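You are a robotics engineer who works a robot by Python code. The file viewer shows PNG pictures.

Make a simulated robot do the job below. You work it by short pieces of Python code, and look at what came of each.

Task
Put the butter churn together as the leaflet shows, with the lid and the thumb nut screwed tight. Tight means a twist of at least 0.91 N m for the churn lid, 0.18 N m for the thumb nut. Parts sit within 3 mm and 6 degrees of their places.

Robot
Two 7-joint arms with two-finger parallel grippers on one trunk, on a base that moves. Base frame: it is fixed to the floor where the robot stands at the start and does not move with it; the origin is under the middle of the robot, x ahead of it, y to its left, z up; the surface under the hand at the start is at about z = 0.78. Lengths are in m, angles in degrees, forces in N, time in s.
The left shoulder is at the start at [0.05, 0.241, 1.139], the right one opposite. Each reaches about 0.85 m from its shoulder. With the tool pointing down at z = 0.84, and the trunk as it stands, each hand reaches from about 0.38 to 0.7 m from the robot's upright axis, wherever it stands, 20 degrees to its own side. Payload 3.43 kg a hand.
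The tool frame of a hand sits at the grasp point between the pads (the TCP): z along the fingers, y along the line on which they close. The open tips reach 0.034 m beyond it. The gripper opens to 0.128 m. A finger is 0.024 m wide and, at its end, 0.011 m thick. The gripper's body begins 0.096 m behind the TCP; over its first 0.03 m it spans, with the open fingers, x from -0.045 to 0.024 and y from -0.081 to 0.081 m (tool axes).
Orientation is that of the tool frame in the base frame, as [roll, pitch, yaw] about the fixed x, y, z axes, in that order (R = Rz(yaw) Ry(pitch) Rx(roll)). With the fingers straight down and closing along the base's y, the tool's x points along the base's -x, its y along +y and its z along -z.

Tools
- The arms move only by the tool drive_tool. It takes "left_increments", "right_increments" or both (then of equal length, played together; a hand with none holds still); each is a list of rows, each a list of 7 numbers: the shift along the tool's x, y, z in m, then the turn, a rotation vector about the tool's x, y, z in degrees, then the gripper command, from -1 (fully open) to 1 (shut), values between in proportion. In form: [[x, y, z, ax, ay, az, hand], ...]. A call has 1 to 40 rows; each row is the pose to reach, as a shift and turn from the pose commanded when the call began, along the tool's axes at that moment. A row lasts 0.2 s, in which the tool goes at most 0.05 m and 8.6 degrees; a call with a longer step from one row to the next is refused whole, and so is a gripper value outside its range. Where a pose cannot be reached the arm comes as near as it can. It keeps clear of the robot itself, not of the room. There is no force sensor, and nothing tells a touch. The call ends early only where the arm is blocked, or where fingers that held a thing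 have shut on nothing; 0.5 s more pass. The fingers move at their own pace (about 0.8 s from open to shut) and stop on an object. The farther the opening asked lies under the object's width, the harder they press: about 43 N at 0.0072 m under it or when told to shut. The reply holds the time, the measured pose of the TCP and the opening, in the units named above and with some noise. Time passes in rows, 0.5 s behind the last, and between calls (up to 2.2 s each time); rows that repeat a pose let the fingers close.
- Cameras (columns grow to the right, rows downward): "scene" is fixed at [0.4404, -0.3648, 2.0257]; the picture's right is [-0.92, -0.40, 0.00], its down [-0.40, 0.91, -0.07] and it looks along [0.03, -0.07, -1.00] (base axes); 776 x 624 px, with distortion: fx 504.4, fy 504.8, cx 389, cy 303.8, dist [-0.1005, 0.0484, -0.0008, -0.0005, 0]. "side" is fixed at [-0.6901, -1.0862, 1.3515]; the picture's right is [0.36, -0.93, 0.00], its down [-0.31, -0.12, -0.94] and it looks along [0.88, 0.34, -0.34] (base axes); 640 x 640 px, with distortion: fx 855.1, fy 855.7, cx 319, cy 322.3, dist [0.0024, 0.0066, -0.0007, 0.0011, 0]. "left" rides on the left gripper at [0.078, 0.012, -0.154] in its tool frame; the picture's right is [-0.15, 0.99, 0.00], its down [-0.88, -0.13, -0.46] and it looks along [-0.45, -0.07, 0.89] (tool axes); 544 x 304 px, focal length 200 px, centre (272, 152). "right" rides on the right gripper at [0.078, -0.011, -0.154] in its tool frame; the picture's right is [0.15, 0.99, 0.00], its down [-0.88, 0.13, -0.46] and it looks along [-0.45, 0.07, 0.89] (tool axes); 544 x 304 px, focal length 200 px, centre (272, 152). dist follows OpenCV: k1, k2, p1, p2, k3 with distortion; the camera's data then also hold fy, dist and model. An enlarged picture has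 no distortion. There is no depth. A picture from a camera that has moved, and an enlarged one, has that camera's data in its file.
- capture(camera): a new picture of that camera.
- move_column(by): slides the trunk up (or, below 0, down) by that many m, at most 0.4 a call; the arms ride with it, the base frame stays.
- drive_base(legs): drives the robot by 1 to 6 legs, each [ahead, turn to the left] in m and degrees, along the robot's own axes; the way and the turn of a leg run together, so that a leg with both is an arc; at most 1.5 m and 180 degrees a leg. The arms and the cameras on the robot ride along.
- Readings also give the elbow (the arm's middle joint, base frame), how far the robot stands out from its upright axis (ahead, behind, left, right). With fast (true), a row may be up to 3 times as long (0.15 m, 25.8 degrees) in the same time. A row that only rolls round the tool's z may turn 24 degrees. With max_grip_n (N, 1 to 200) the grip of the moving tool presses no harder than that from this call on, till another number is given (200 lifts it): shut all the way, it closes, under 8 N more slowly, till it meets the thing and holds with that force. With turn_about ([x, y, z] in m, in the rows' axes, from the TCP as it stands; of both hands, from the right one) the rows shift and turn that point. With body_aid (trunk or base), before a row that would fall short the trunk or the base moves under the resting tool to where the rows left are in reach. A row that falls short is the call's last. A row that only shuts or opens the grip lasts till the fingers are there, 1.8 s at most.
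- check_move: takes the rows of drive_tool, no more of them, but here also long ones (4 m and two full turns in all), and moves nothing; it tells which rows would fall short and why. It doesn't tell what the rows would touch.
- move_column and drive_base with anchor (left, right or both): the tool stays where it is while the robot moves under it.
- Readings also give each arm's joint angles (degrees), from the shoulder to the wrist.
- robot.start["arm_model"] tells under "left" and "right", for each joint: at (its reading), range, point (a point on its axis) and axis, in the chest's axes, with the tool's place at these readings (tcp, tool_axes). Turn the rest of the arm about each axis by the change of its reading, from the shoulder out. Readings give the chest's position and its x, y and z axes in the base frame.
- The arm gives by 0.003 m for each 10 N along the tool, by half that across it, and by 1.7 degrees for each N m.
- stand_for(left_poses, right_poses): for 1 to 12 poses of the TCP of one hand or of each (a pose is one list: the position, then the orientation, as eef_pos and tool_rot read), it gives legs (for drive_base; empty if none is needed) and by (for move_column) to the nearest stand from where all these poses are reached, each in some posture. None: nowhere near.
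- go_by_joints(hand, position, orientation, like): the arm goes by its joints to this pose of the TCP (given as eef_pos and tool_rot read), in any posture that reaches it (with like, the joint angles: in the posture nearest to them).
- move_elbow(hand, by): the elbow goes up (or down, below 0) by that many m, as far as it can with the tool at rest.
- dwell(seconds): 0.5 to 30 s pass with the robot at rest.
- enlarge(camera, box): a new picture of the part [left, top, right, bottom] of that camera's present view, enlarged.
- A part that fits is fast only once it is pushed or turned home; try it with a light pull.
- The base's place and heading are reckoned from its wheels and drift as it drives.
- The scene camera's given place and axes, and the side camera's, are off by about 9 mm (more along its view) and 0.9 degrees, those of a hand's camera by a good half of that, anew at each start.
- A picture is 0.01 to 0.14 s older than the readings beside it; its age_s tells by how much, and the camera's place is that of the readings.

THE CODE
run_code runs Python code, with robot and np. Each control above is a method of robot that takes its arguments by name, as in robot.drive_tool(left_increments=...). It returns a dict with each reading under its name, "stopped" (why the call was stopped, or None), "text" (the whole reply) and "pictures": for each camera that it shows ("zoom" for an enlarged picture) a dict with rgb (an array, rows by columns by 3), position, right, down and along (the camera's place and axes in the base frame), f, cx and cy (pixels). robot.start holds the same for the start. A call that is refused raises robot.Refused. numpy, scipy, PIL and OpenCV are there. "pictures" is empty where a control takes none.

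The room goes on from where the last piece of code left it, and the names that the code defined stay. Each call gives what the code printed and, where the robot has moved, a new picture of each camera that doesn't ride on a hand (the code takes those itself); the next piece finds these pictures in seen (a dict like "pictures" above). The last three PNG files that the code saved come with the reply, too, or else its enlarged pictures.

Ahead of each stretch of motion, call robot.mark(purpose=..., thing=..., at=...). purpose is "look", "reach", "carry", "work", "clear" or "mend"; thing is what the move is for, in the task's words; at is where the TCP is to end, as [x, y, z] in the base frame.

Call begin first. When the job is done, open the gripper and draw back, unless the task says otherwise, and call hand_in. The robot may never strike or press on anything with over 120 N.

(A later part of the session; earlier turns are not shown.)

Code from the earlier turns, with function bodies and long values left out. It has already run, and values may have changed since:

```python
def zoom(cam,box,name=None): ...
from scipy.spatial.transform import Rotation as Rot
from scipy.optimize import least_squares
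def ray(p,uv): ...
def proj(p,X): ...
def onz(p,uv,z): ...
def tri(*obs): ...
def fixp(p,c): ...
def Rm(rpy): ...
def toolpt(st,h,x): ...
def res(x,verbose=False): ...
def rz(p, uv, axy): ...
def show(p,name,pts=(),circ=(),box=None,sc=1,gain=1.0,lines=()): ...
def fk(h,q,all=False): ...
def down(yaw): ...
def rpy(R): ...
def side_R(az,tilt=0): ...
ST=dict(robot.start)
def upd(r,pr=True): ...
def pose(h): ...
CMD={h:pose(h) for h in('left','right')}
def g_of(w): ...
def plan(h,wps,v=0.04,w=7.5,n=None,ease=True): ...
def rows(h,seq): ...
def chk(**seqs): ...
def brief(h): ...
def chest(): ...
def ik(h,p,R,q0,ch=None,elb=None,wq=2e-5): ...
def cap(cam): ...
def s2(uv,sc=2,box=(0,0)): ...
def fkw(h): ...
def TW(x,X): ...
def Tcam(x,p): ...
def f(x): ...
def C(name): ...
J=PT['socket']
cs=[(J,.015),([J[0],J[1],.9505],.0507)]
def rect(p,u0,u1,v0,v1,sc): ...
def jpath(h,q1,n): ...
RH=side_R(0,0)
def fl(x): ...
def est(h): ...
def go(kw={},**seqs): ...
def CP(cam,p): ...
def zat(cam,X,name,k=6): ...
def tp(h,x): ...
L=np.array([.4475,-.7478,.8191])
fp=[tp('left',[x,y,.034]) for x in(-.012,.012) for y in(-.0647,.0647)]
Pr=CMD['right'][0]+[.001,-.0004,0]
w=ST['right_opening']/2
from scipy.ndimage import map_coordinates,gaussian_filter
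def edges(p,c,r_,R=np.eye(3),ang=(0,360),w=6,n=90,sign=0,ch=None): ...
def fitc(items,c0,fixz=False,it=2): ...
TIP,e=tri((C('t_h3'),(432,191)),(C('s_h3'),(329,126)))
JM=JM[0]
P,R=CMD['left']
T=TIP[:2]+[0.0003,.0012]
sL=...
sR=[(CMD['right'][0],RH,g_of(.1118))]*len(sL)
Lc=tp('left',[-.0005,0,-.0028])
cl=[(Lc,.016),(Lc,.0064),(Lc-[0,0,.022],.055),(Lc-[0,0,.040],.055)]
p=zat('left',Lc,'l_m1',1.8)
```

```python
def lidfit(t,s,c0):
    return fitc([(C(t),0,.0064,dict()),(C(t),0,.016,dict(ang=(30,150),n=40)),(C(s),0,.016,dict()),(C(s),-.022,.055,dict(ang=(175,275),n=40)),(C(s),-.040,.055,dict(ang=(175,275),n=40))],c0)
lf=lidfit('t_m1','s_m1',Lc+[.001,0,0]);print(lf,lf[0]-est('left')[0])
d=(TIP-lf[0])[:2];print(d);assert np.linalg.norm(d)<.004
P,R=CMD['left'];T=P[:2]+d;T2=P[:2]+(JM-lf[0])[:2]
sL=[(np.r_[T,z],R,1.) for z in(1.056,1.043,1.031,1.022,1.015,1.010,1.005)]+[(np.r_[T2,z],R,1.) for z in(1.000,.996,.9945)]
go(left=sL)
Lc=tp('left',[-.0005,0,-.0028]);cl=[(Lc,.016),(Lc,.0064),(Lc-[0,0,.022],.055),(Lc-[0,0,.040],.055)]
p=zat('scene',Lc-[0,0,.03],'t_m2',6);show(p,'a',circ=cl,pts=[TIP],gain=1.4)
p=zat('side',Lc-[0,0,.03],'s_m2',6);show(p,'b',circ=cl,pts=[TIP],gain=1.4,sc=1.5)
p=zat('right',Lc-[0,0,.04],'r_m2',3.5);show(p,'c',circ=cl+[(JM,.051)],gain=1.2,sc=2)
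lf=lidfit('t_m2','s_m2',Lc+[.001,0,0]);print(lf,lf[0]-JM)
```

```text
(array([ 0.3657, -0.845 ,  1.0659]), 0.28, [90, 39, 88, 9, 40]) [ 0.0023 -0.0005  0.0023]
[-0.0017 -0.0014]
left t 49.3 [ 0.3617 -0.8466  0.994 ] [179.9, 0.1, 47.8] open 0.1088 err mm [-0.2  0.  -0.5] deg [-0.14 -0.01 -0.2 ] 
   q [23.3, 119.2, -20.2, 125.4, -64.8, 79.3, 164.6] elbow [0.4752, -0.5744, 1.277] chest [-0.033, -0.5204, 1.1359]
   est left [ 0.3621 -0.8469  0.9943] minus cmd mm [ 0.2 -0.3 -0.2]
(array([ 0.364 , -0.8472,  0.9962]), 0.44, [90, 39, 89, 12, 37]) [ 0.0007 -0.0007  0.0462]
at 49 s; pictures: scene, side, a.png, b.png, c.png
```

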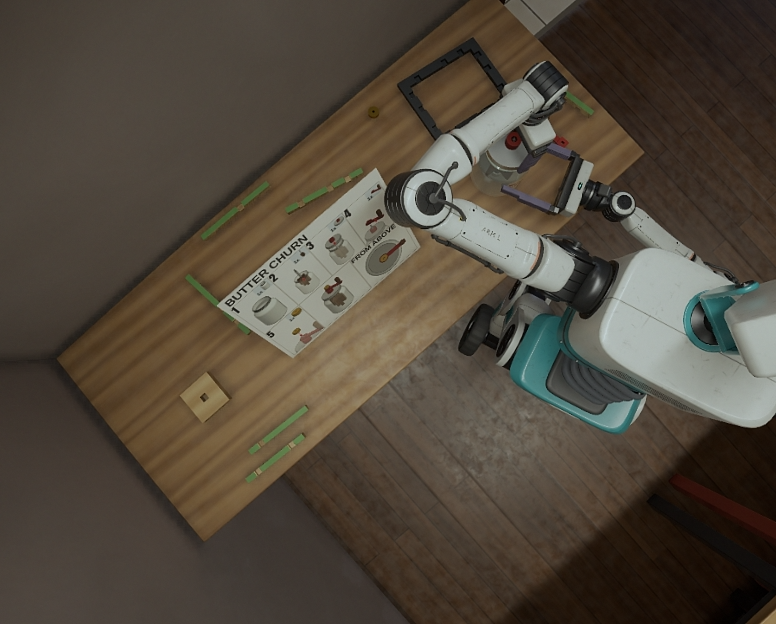

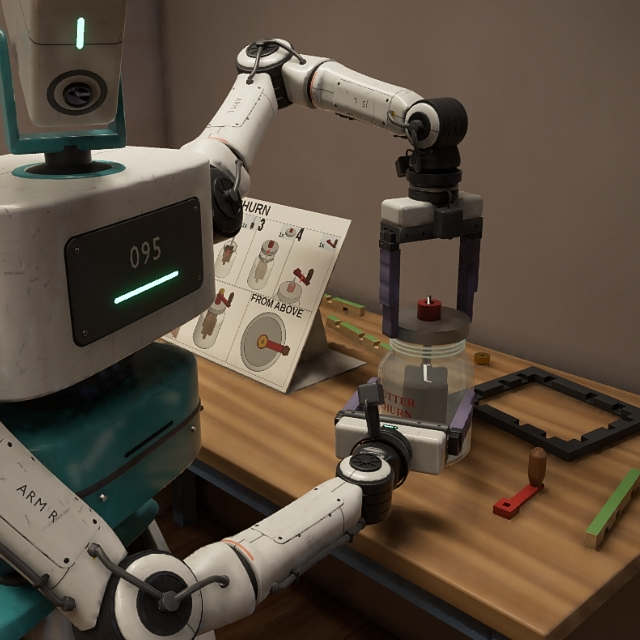

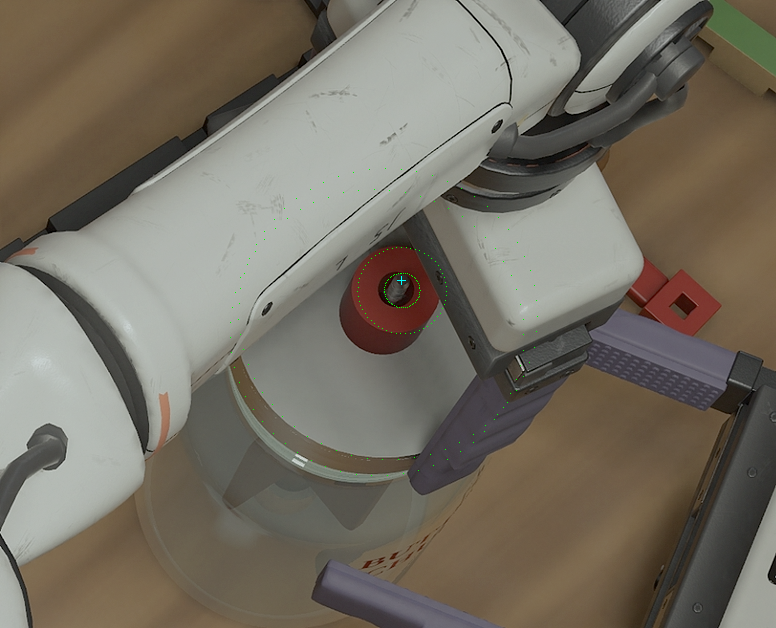

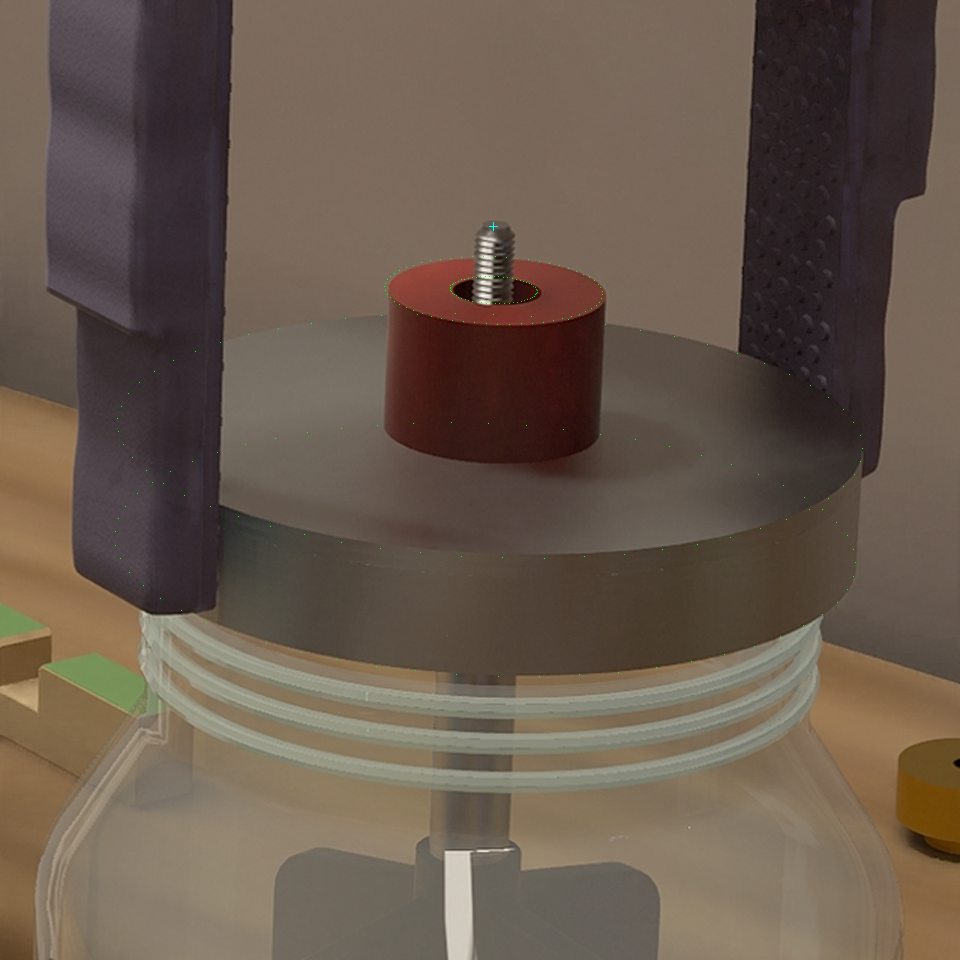

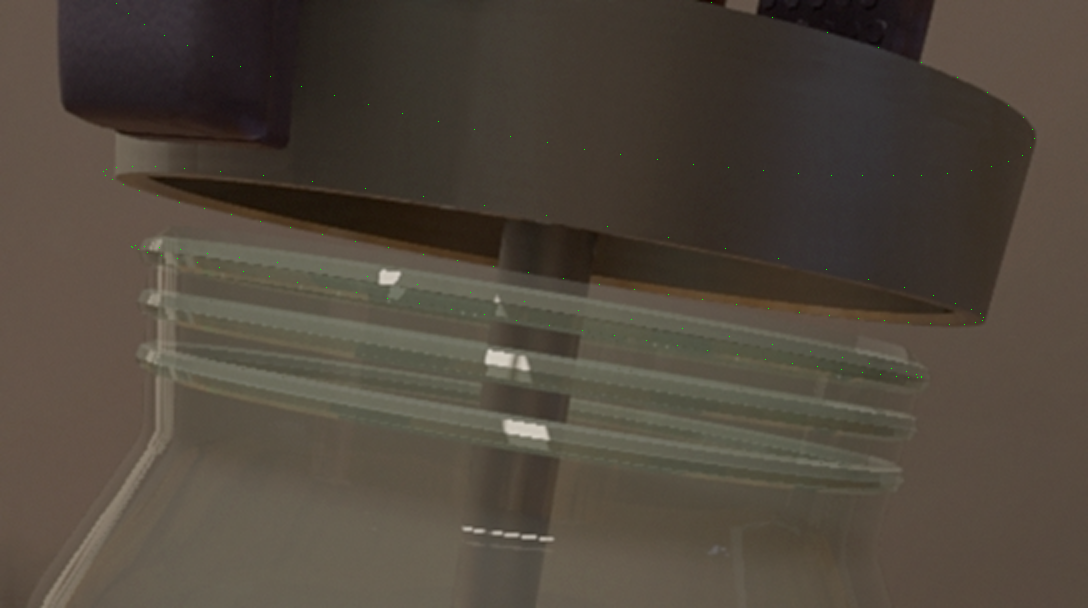

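```python
P,R=CMD['left'];T=P[:2]+[-.0007,.0007]
robot.mark(purpose='work',thing='churn lid',at=fl([T[0],T[1],.975]))
go(left=[(np.r_[T,z],R,1.) for z in(.992,.987,.982,.978,.9755)])
def look_lid(tag):
    Lc=tp('left',[0,0,-.0022])+[.002,-.0004,0];cl=[(Lc,.016),(Lc-[0,0,.022],.055),(Lc-[0,0,.040],.055)]
    p=zat('scene',[JM[0],JM[1],.95],'t_'+tag,6);show(p,'a',circ=cl,gain=1.4)
    p=zat('side',[JM[0],JM[1],.95],'s_'+tag,6);show(p,'b',circ=cl,pts=[TIP],gain=1.4,sc=1.3)
    p=zat('right',[JM[0],JM[1],.9],'r_'+tag,1.8);show(p,'c',gain=1.2,sc=2)
    print('hub top',fitc([(C('s_'+tag),0,.016,dict(ang=(130,250),n=40,w=10)),(C('s_'+tag),-.022,.055,dict(n=180,w=10)),(C('t_'+tag),0,.016,dict()),(C('t_'+tag),-.022,.055,dict(n=180))],Lc))
look_lid('m3')
```

```text
left t 50.5 [ 0.3621 -0.8462  0.9826] [179.9, 0.1, 47.8] open 0.1088 err mm [ 0.9 -0.3  7.1] deg [-0.14 -0.01 -0.2 ] 
   q [22.8, 118.6, -21.9, 126.2, -66.5, 77.5, 165.0] elbow [0.4804, -0.577, 1.2738] chest [-0.0328, -0.5216, 1.1362]
   est left [ 0.3623 -0.8467  0.9823] minus cmd mm [ 1.1 -0.8  6.8]
hub top (array([ 0.3637, -0.8464,  0.9845]), 0.88, [40, 79, 75, 68])
at 51 s; pictures: scene, side, a.png, b.png, c.png
```

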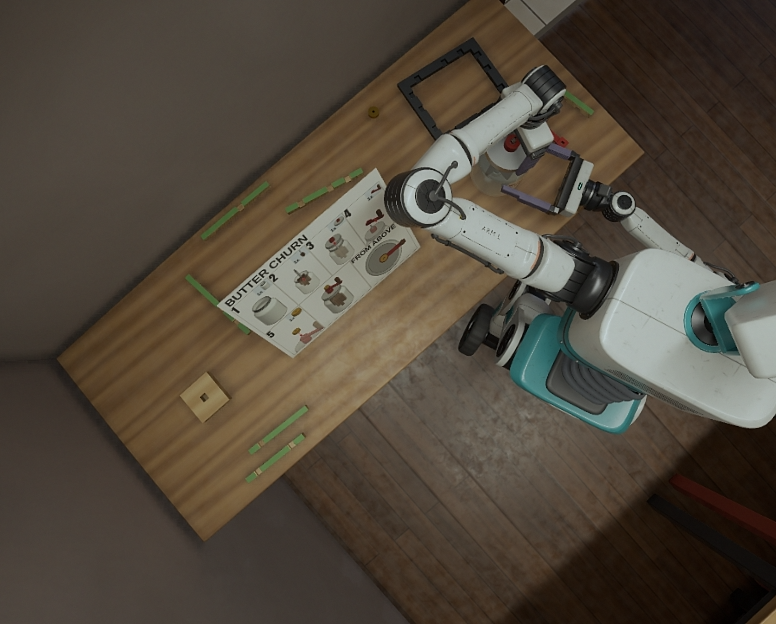

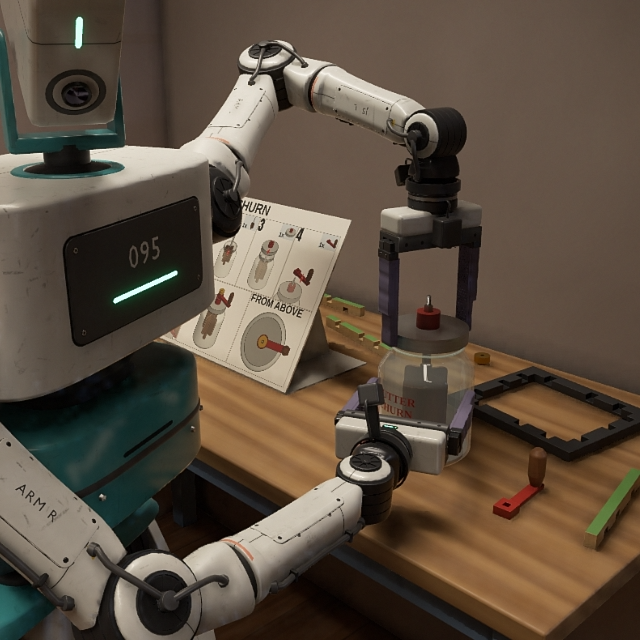

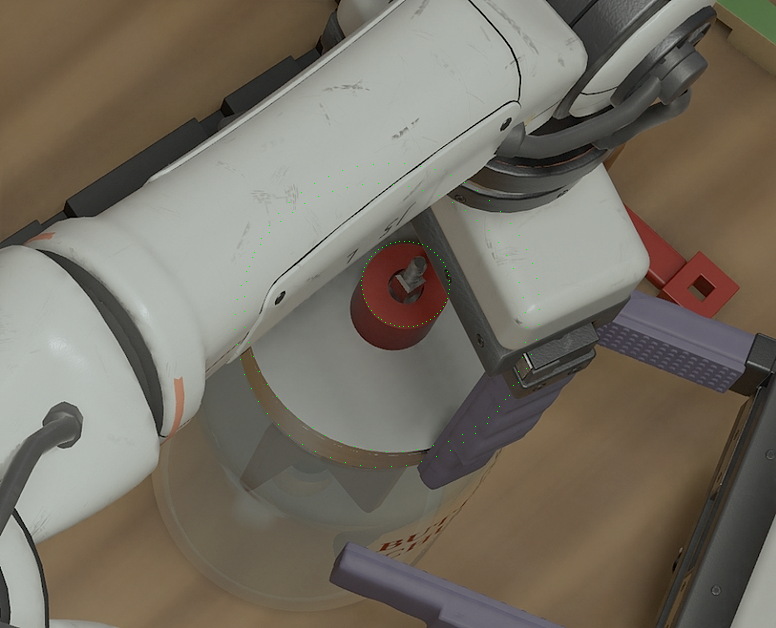

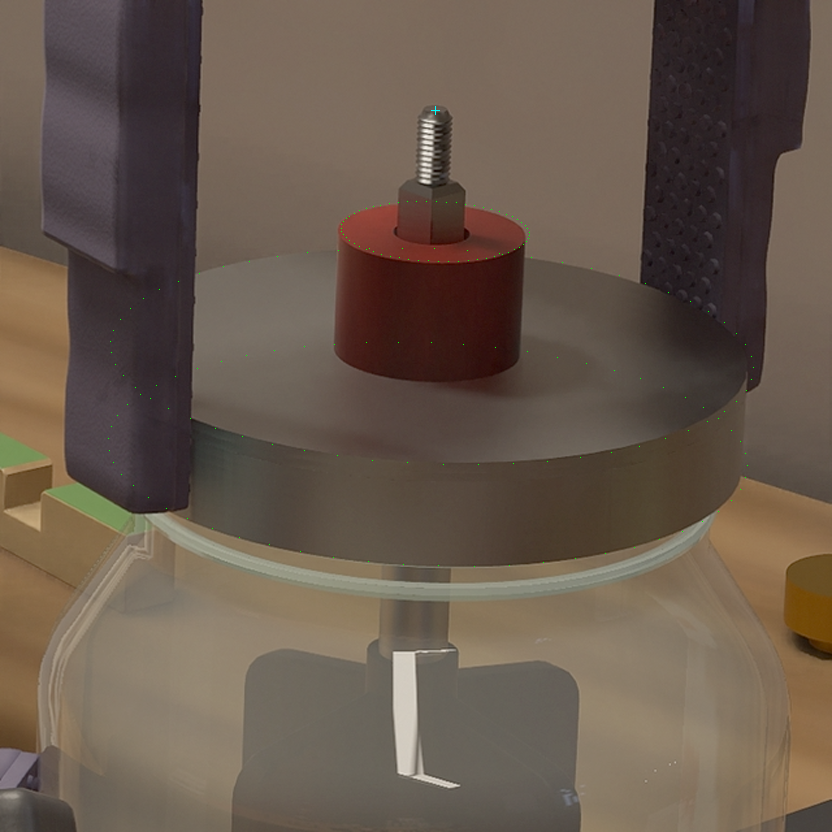

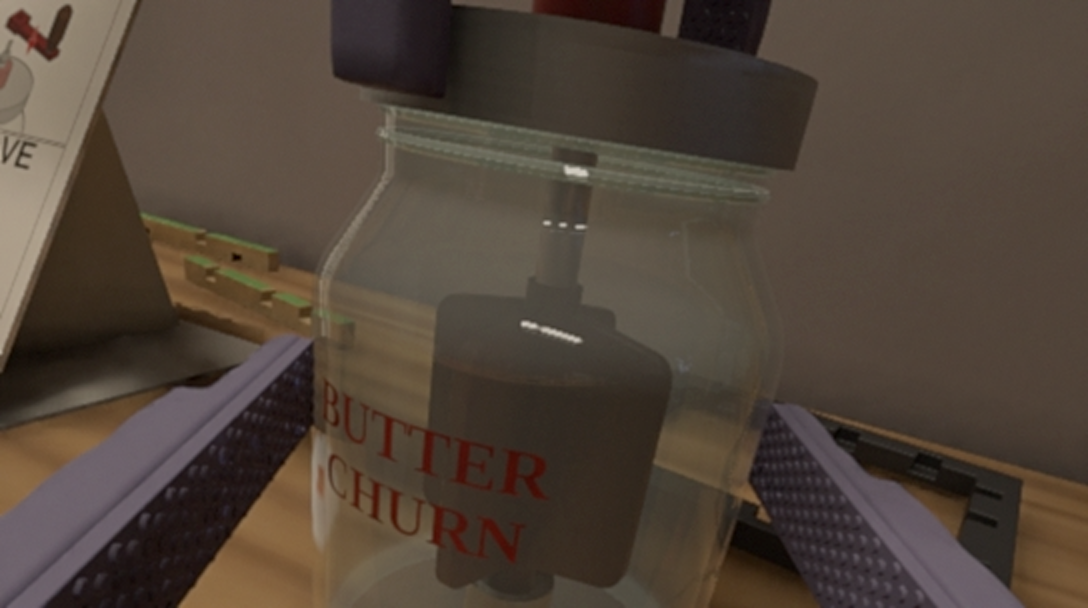

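```python
P,R=CMD['left'];YAW=48.
def turn(h,P,y0,y1,g,step=20.,dz=0.):
    n=int(np.ceil(abs(y1-y0)/step))+1;wt=np.ones(n)
    if n>1: wt[0]=wt[-1]=.5
    u=np.cumsum(wt)/wt.sum();return [(np.array(P)+[0,0,dz*t],down(y0+(y1-y0)*t),g) for t in u]
def rows(h,seq):
    p0,R0=CMD[h];out=[];prev=np.zeros(3)
    for p,R,g in seq:
        rv=np.degrees(Rot.from_matrix(R0.T@R).as_rotvec());a=np.linalg.norm(rv)
        if a>1e-6:
            rv=min([rv*(1+360*k/a) for k in(-2,-1,0,1)],key=lambda v:np.linalg.norm(v-prev))
        prev=rv;out.append([float(x) for x in list(R0.T@(p-p0))+list(rv)+[g]])
    return out
sL=turn('left',P,YAW,YAW-260,1.);print([round(r_[5]) for r_ in rows('left',sL)])
if 'every row' in chk(left=sL)['text']:
    go(left=sL);YAW-=260
brief('right');look_lid('m4')
```

```text
[10, 30, 50, 70, 90, 110, 130, 150, 170, 190, 210, 230, 250, 260]
every row is in reach
left t 53.7 [ 0.359  -0.8477  0.9797] [179.9, 0.2, 148.2] open 0.1087 err mm [-2.2 -1.8  4.2] deg [-0.02 -0.22  0.2 ] 
   q [43.4, 103.4, -32.6, 126.5, -75.4, 93.4, -88.4] elbow [0.508, -0.5871, 1.192] chest [-0.0335, -0.5216, 1.1363]
   est left [ 0.3603 -0.8471  0.9796] minus cmd mm [-0.9 -1.2  4.1]
right t 53.7 [ 0.3023 -0.8482  0.8773] [50.4, -89.9, 129.7] open 0.1206 err mm [-2.9 -1.   0.3] deg [-0.08 -0.06  0.1 ] 
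   q [37.1, -11.5, -78.7, 69.5, 127.1, -18.9, 86.8] elbow [-0.2113, -0.7427, 0.8973] chest [-0.0335, -0.5216, 1.1363]
hub top (array([ 0.3638, -0.8467,  0.9817]), 0.68, [40, 109, 35, 108])
at 54 s; pictures: scene, side, a.png, b.png, c.png
```

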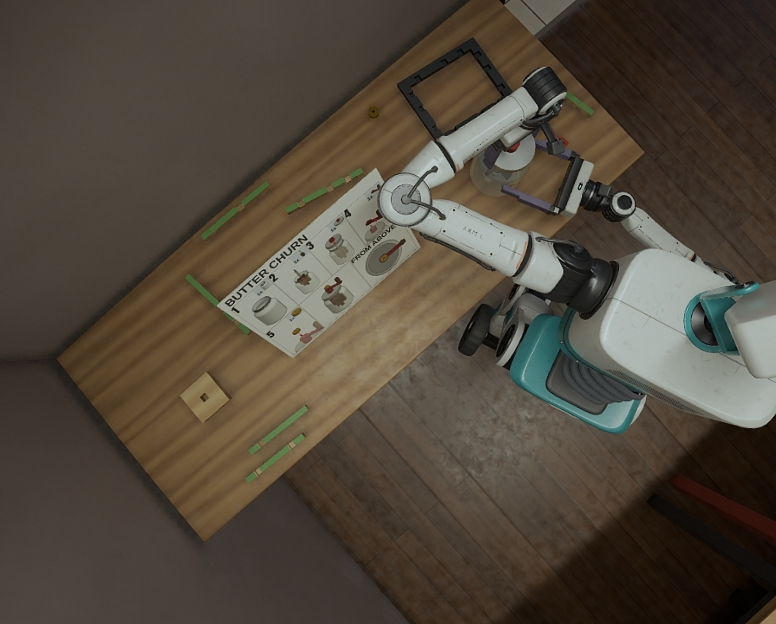

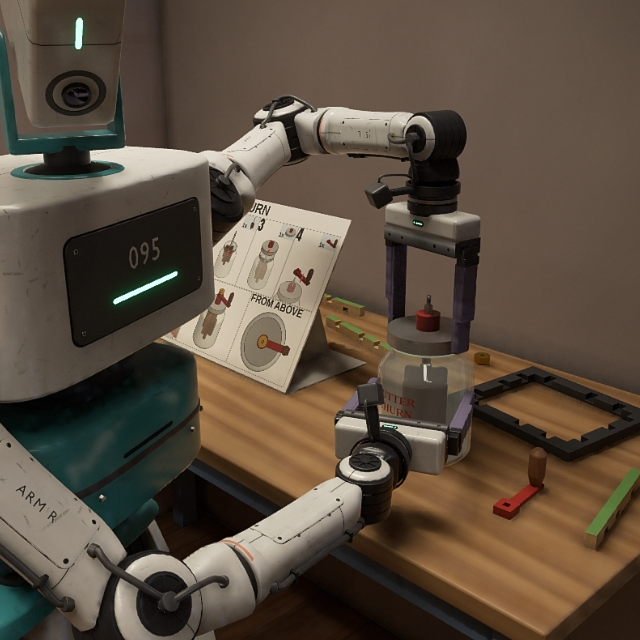

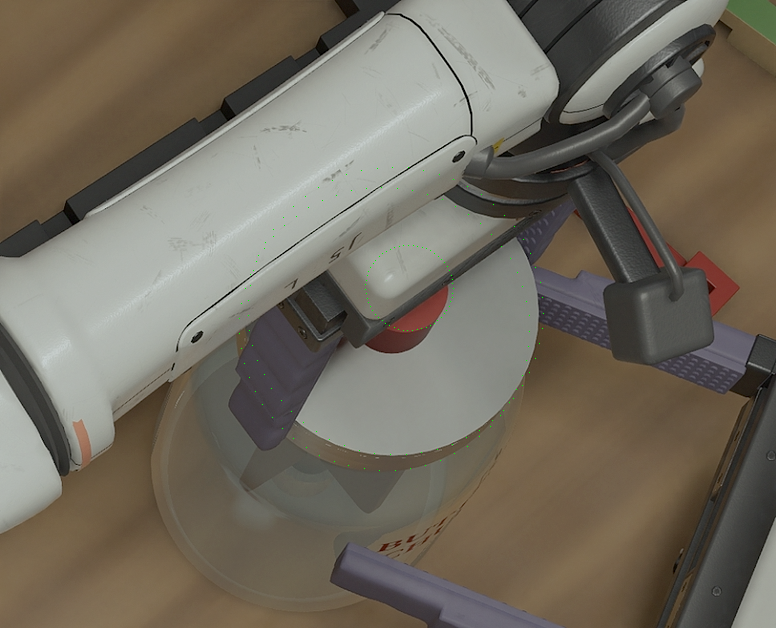

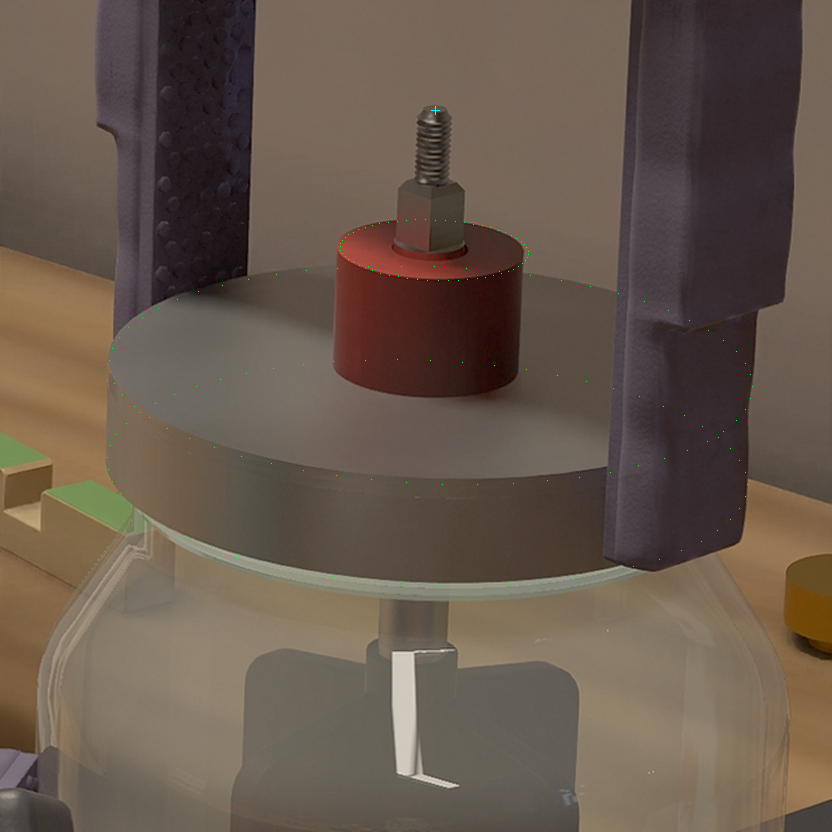

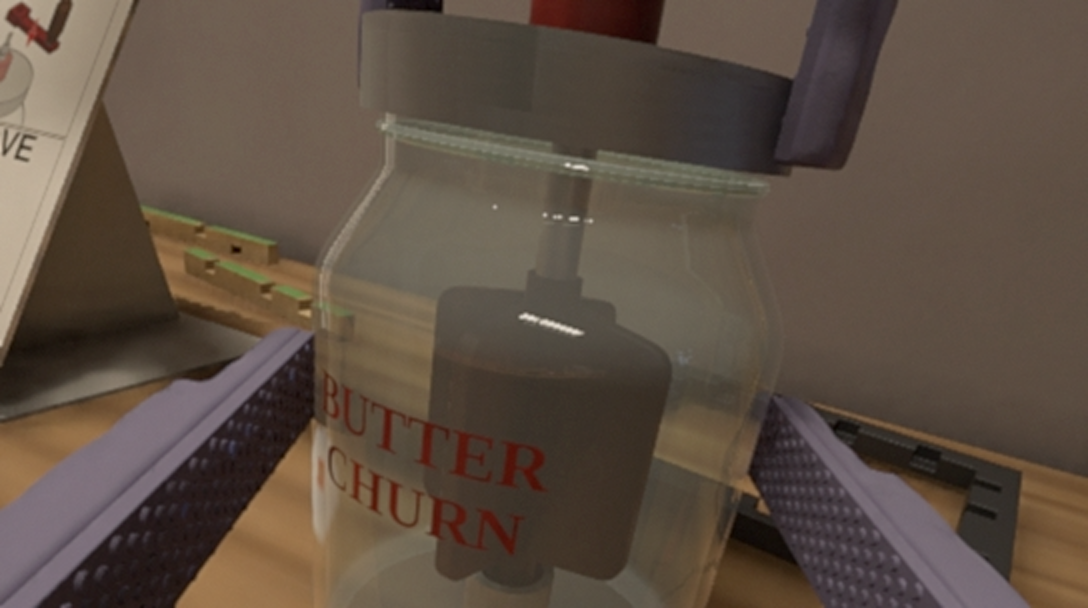

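```python
P,R=CMD['left'];P1=np.array([P[0]+.0003,P[1]-.0002,.978]);go_=g_of(.124)
s1=turn('left',P,YAW,YAW-76,1.,dz=.0025);s1+=[(s1[-1][0],s1[-1][1],go_)]
s1+=turn('left',P1,YAW-76,46,go_,step=23);s1+=[(s1[-1][0],s1[-1][1],1.)]
print(len(s1))
if 'every row' in chk(left=s1)['text']:
    r=go(dict(max_grip_n=22),left=s1);YAW=46
    p=zat('left',tp('left',[0,0,-.0028]),'l_m5',1.8)
    s2_=turn('left',P1,YAW,YAW-330,1.,dz=-.0042)
    if not r['stopped'] and 'every row' in chk(left=s2_)['text']:
        go(left=s2_);YAW-=330
brief('right');look_lid('m5')
```

```text
23
every row is in reach
left t 59.9 [ 0.3625 -0.8472  0.9767] [179.7, -0.1, 45.9] open 0.1092 err mm [ 1.  -1.1 -1.3] deg [-0.14 -0.29 -0.1 ] 
   q [22.6, 118.3, -22.5, 126.8, -67.6, 76.9, 163.9] elbow [0.4778, -0.5775, 1.2727] chest [-0.0322, -0.5212, 1.137]
   est left [ 0.3624 -0.8465  0.9764] minus cmd mm [ 0.9 -0.3 -1.6]
every row is in reach
left t 64.3 [ 0.3632 -0.8462  0.972 ] [179.7, 0.2, 76.2] open 0.1091 err mm [ 1.7 -0.1 -1.8] deg [-0.27 -0.24  0.2 ] 
   q [46.4, 103.4, -36.4, 127.0, -76.5, 92.9, -160.6] elbow [0.5102, -0.5836, 1.1877] chest [-0.0332, -0.5214, 1.1365]
   est left [ 0.3629 -0.8459  0.9731] minus cmd mm [ 1.4  0.3 -0.7]
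right t 64.3 [ 0.3042 -0.8475  0.8778] [32.2, -89.8, 147.8] open 0.1203 err mm [-1.  -0.3  0.8] deg [-0.11 -0.17  0.  ] 
   q [36.9, -11.4, -78.7, 69.7, 127.0, -18.7, 86.7] elbow [-0.2116, -0.7435, 0.9012] chest [-0.0332, -0.5214, 1.1365]
hub top (array([ 0.3646, -0.8463,  0.977 ]), 0.52, [40, 61, 80, 111])
at 64 s; pictures: scene, side, a.png, b.png, c.png
```

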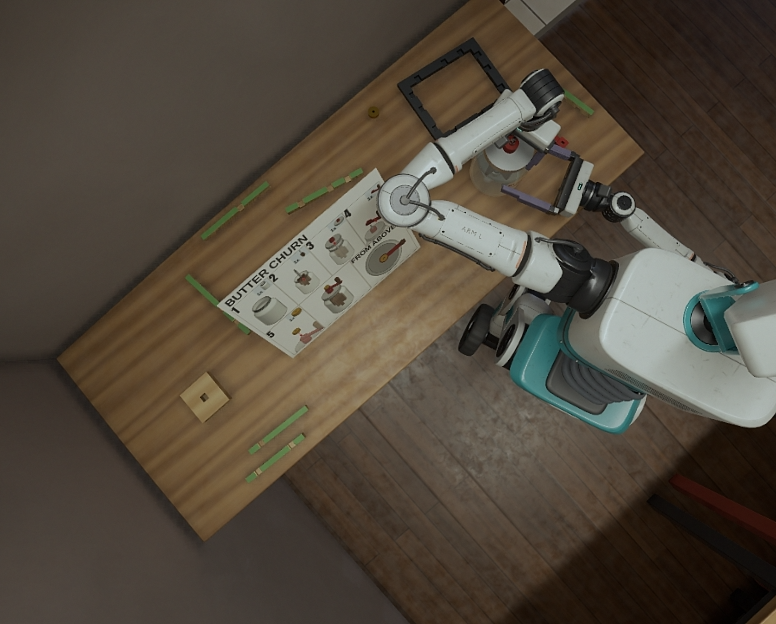

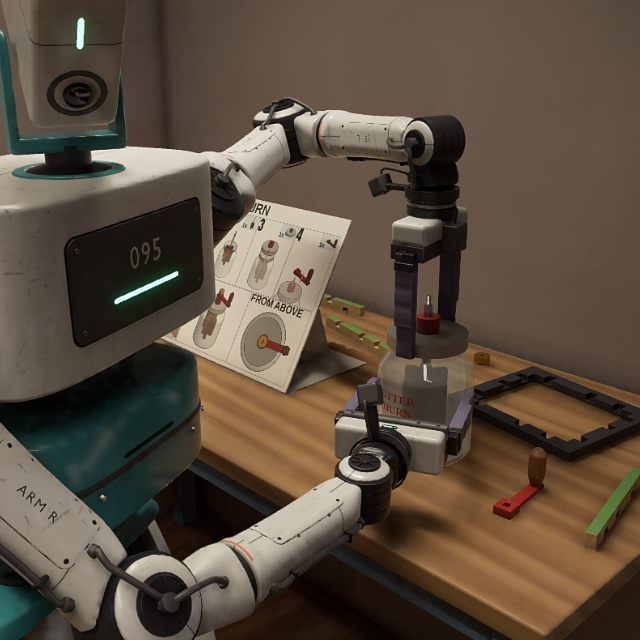

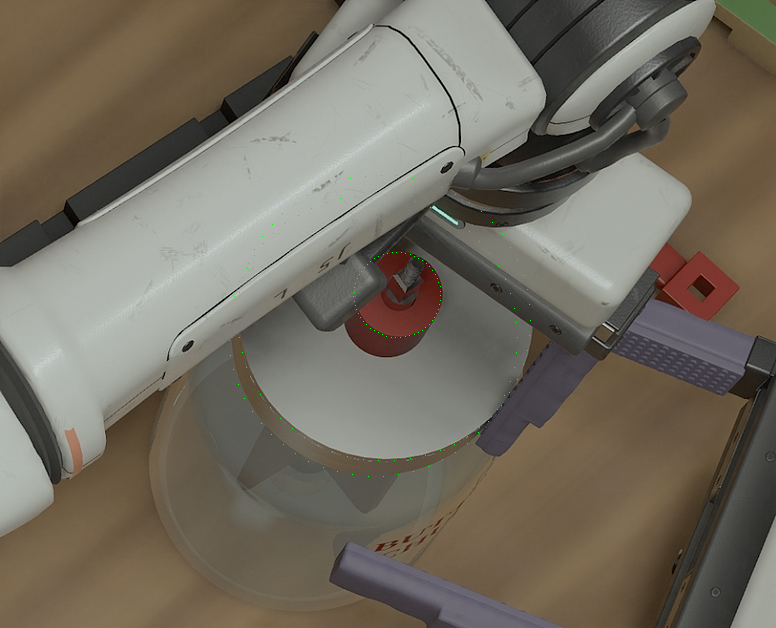

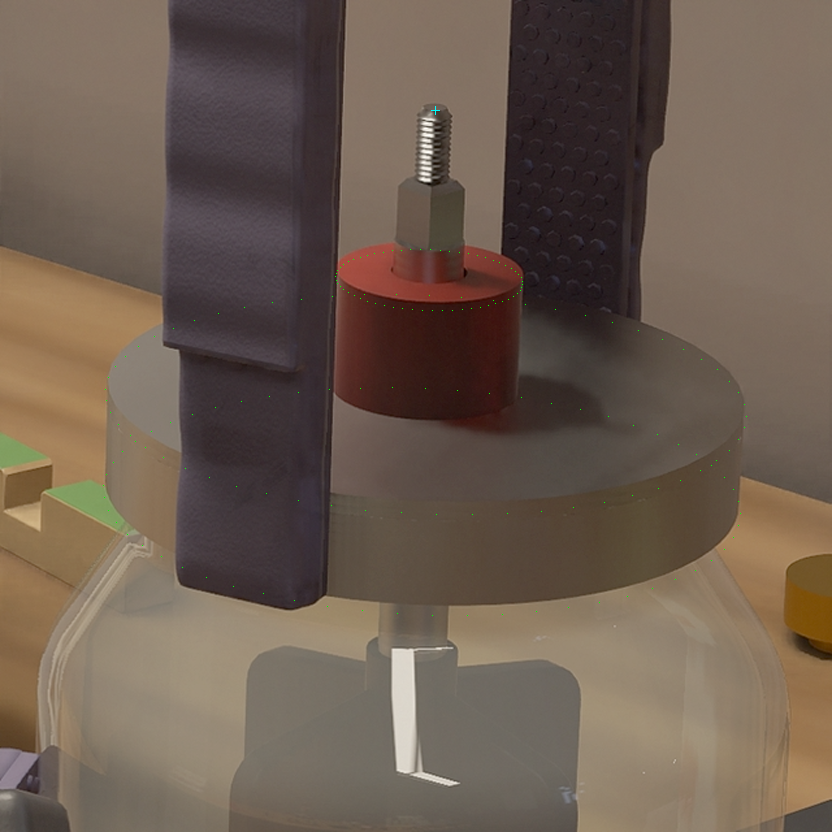

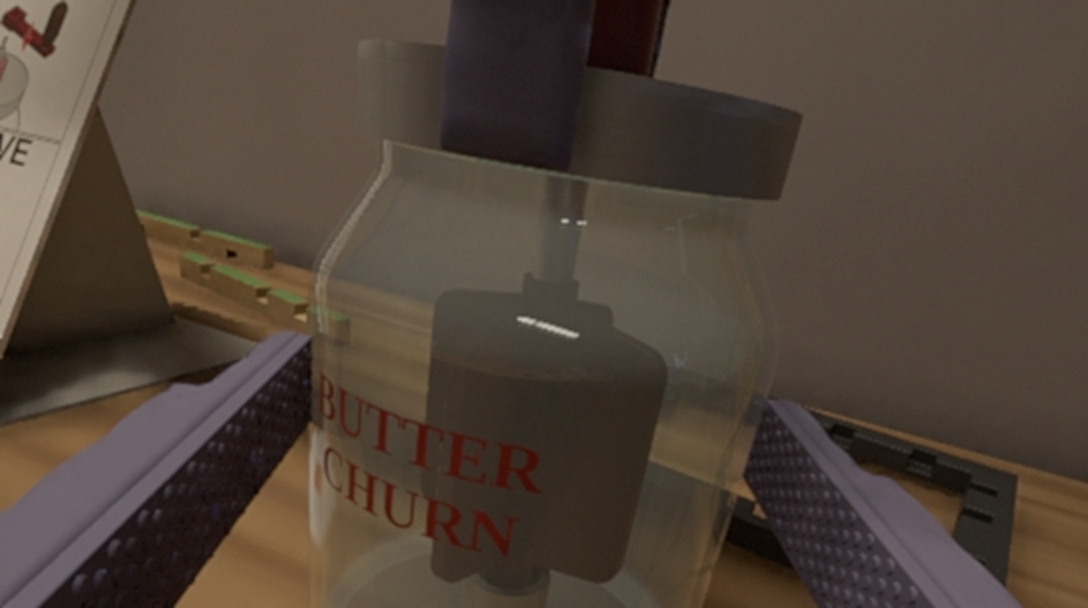

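```python
P,R=CMD['left'];P1=np.array([P[0],P[1],.976])
s1=[(P,R,go_)]+turn('left',P1,YAW,YAW+150,go_,step=23);s1+=[(s1[-1][0],s1[-1][1],1.)]
s1+=turn('left',P1-[0,0,.003],YAW+150,YAW+150-48,1.,step=16,dz=-.001)
r=go(left=s1);YAW+=102
def lag(h='left'): return float(np.degrees(Rot.from_matrix(est(h)[1]@CMD[h][1].T).as_rotvec())[2])
print('lag',lag(),lag('right'));brief('right');look_lid('m6')
```

```text
Traceback (most recent call last):
  File "code42", line 5, in <module>
    r=go(left=s1);YAW+=102
  File "code34", line 11, in go
    r=_go(kw,**seqs);CH.append(np.array(ST['chest position']))
  File "code14", line 32, in go
    r=robot.drive_tool(**{h+'_increments':rows(h,s) for h,s in seqs.items()},**kw);upd(r,False)
Refused: row 2 steps farther than a row can; nothing moved
at 64 s; pictures: scene, side
```

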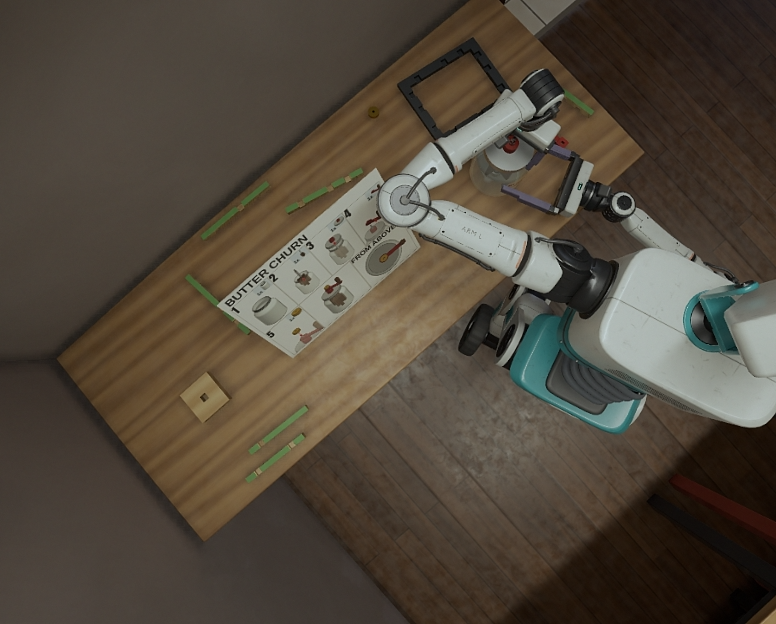

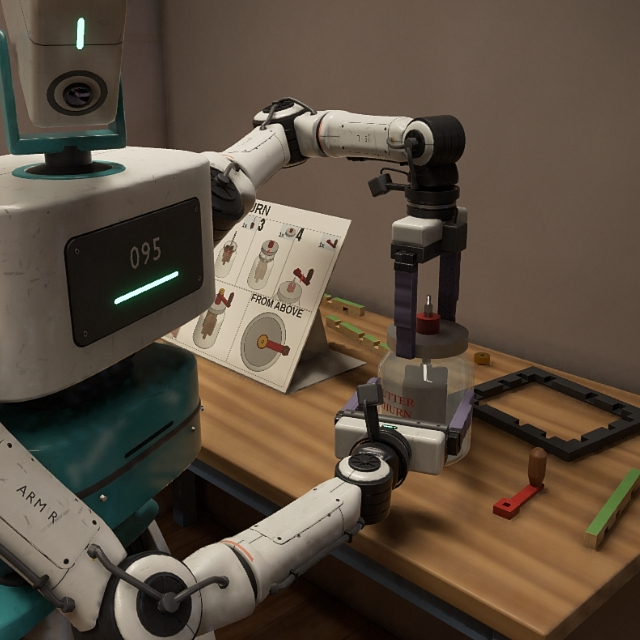

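```python
def lag(h='left'): return round(float(np.degrees(Rot.from_matrix(est(h)[1]@CMD[h][1].T).as_rotvec())[2]),2)
P,R=CMD['left']
s1=[(P,R,go_)]+turn('left',P,YAW,YAW+150,go_,step=23,dz=.976-P[2]);s1+=[(s1[-1][0],s1[-1][1],1.)]
s1+=[(P1-[0,0,.003],down(YAW+144),1.)]+turn('left',P1-[0,0,.003],YAW+144,YAW+102,1.,step=14,dz=-.001)
r=go(left=s1);YAW+=102
print('lag',lag(),lag('right'));brief('right');look_lid('m6')
```

```text
left t 69.3 [ 0.3641 -0.8494  0.9752] [-179.8, 0.0, -179.5] open 0.1077 err mm [ 2.6 -3.3  3.2] deg [-0.2  0.   2.5] 
   q [41.7, 104.5, -32.3, 126.0, -75.3, 91.6, -57.3] elbow [0.5079, -0.5833, 1.1948] chest [-0.0334, -0.5218, 1.1346]
   est left [ 0.3641 -0.8491  0.9763] minus cmd mm [ 2.6 -3.   4.3]
lag 2.51 -0.86
right t 69.3 [ 0.303  -0.8484  0.8778] [26.8, -89.9, 152.3] open 0.1175 err mm [-2.2 -1.2  0.8] deg [-0.05 -0.09 -0.9 ] 
   q [36.7, -11.2, -79.0, 70.3, 126.8, -17.5, 86.9] elbow [-0.2129, -0.7398, 0.8956] chest [-0.0334, -0.5218, 1.1346]
hub top (array([ 0.3669, -0.8477,  0.9771]), 0.53, [12, 144, 23, 105])
at 69 s; pictures: scene, side, a.png, b.png, c.png
```

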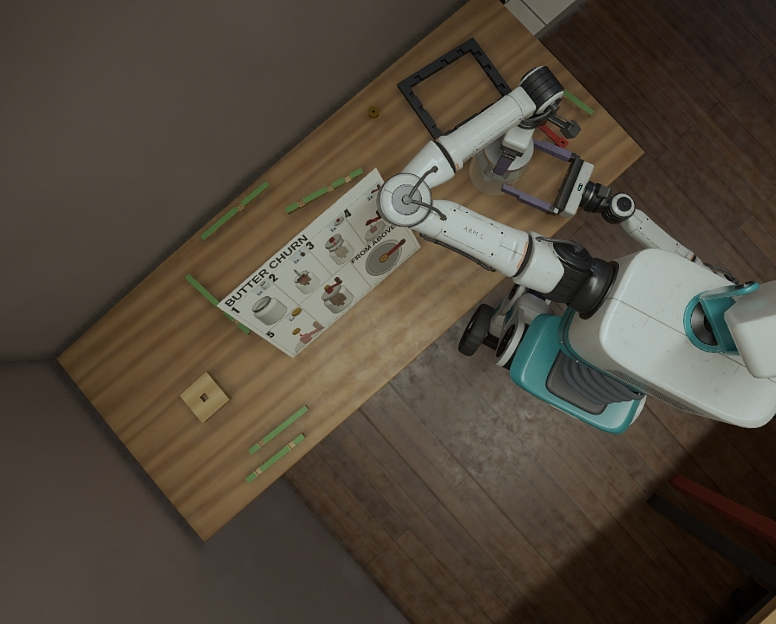

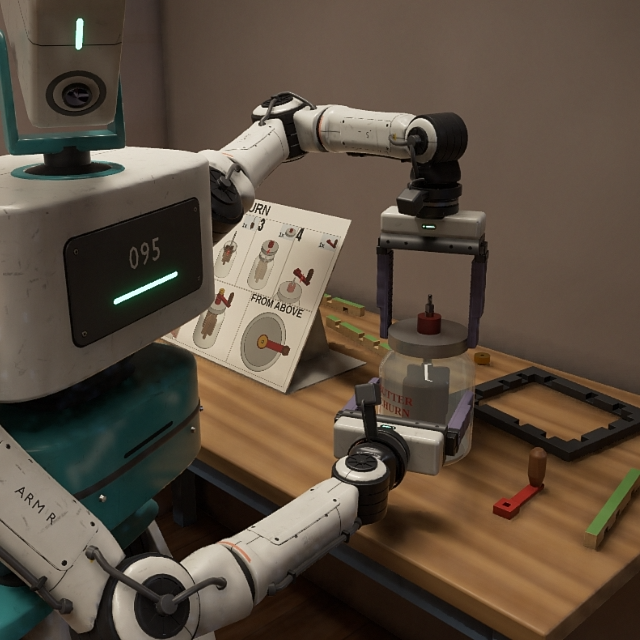

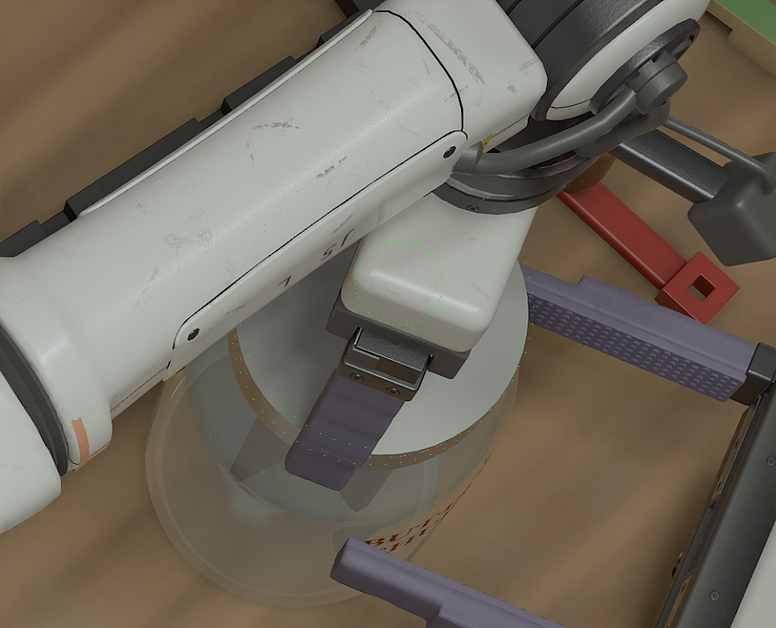

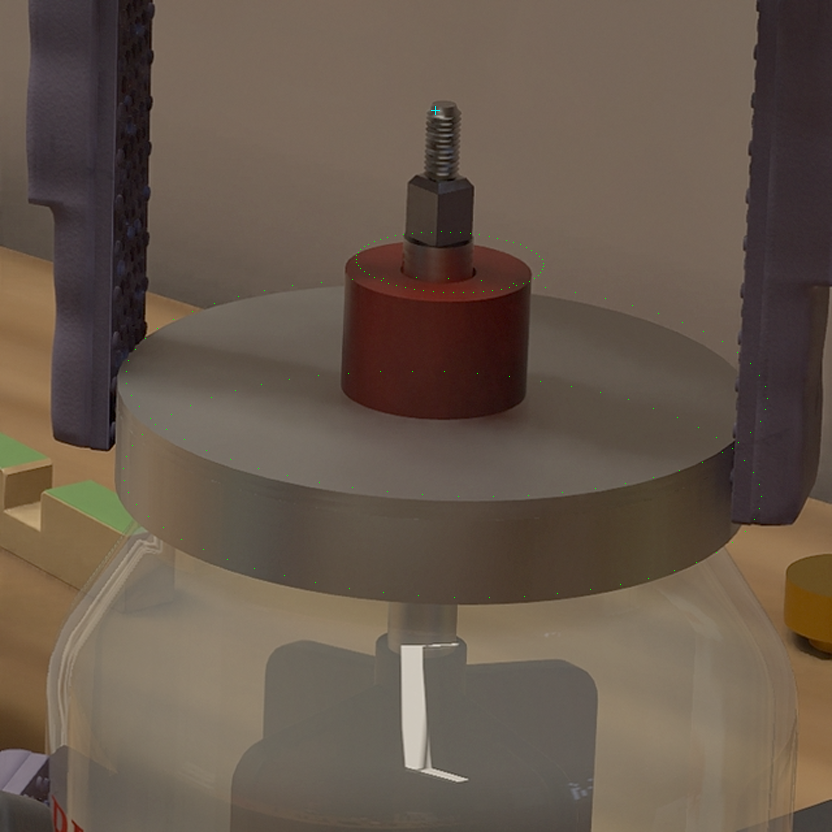

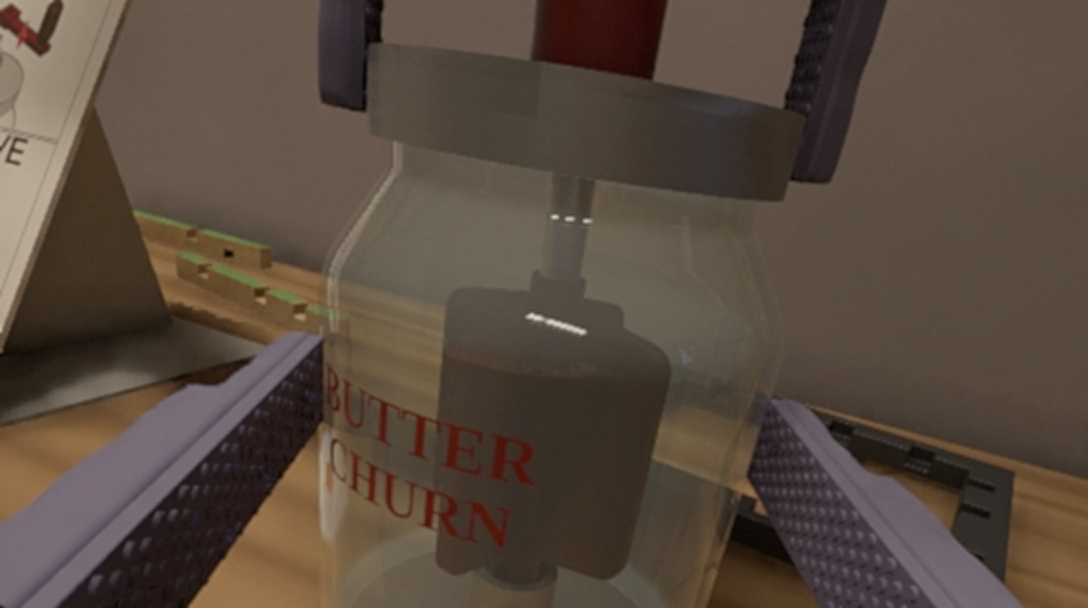

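```python
P,R=CMD['left'];P2=P+[.0015,-.002,-.0055]
s1=[(P+[.0008,-.001,-.001],R,1.),(P+[.0015,-.002,-.003],R,1.),(P2,down(YAW-1),1.),(P2,down(YAW-5),1.),(P2,down(YAW-9),1.)]
sR=[(CMD['right'][0]+[.001,0,0],RH,g_of(.108))]*len(s1)
r=go(dict(max_grip_n=200),left=s1,right=sR);YAW-=9
print('lag',lag(),lag('right'));look_lid('m7')
```

```text
left t 71.1 [ 0.3666 -0.8503  0.9752] [-179.8, 0.7, 170.8] open 0.1075 err mm [ 3.6 -2.2  8.7] deg [-0.32 -0.65  1.8 ] 
   q [41.9, 104.2, -32.6, 125.6, -76.2, 92.0, -67.3] elbow [0.5103, -0.5865, 1.1946] chest [-0.0341, -0.5198, 1.1349]
right t 71.1 [ 0.3001 -0.8494  0.8774] [59.0, -89.8, 120.7] open 0.1111 err mm [-6.1 -2.2  0.4] deg [-0.17 -0.1  -0.3 ] 
   q [37.0, -10.9, -78.7, 70.1, 126.9, -18.5, 86.9] elbow [-0.2148, -0.7417, 0.8989] chest [-0.0341, -0.5198, 1.1349]
   est left [ 0.3678 -0.8507  0.9761] minus cmd mm [ 4.8 -2.6  9.6]
   est right [ 0.3009 -0.8499  0.8774] minus cmd mm [-5.2 -2.7  0.4]
lag 1.79 -0.32
hub top (array([ 0.3702, -0.8496,  0.977 ]), 0.63, [20, 130, 17, 110])
at 71 s; pictures: scene, side, a.png, b.png, c.png
```

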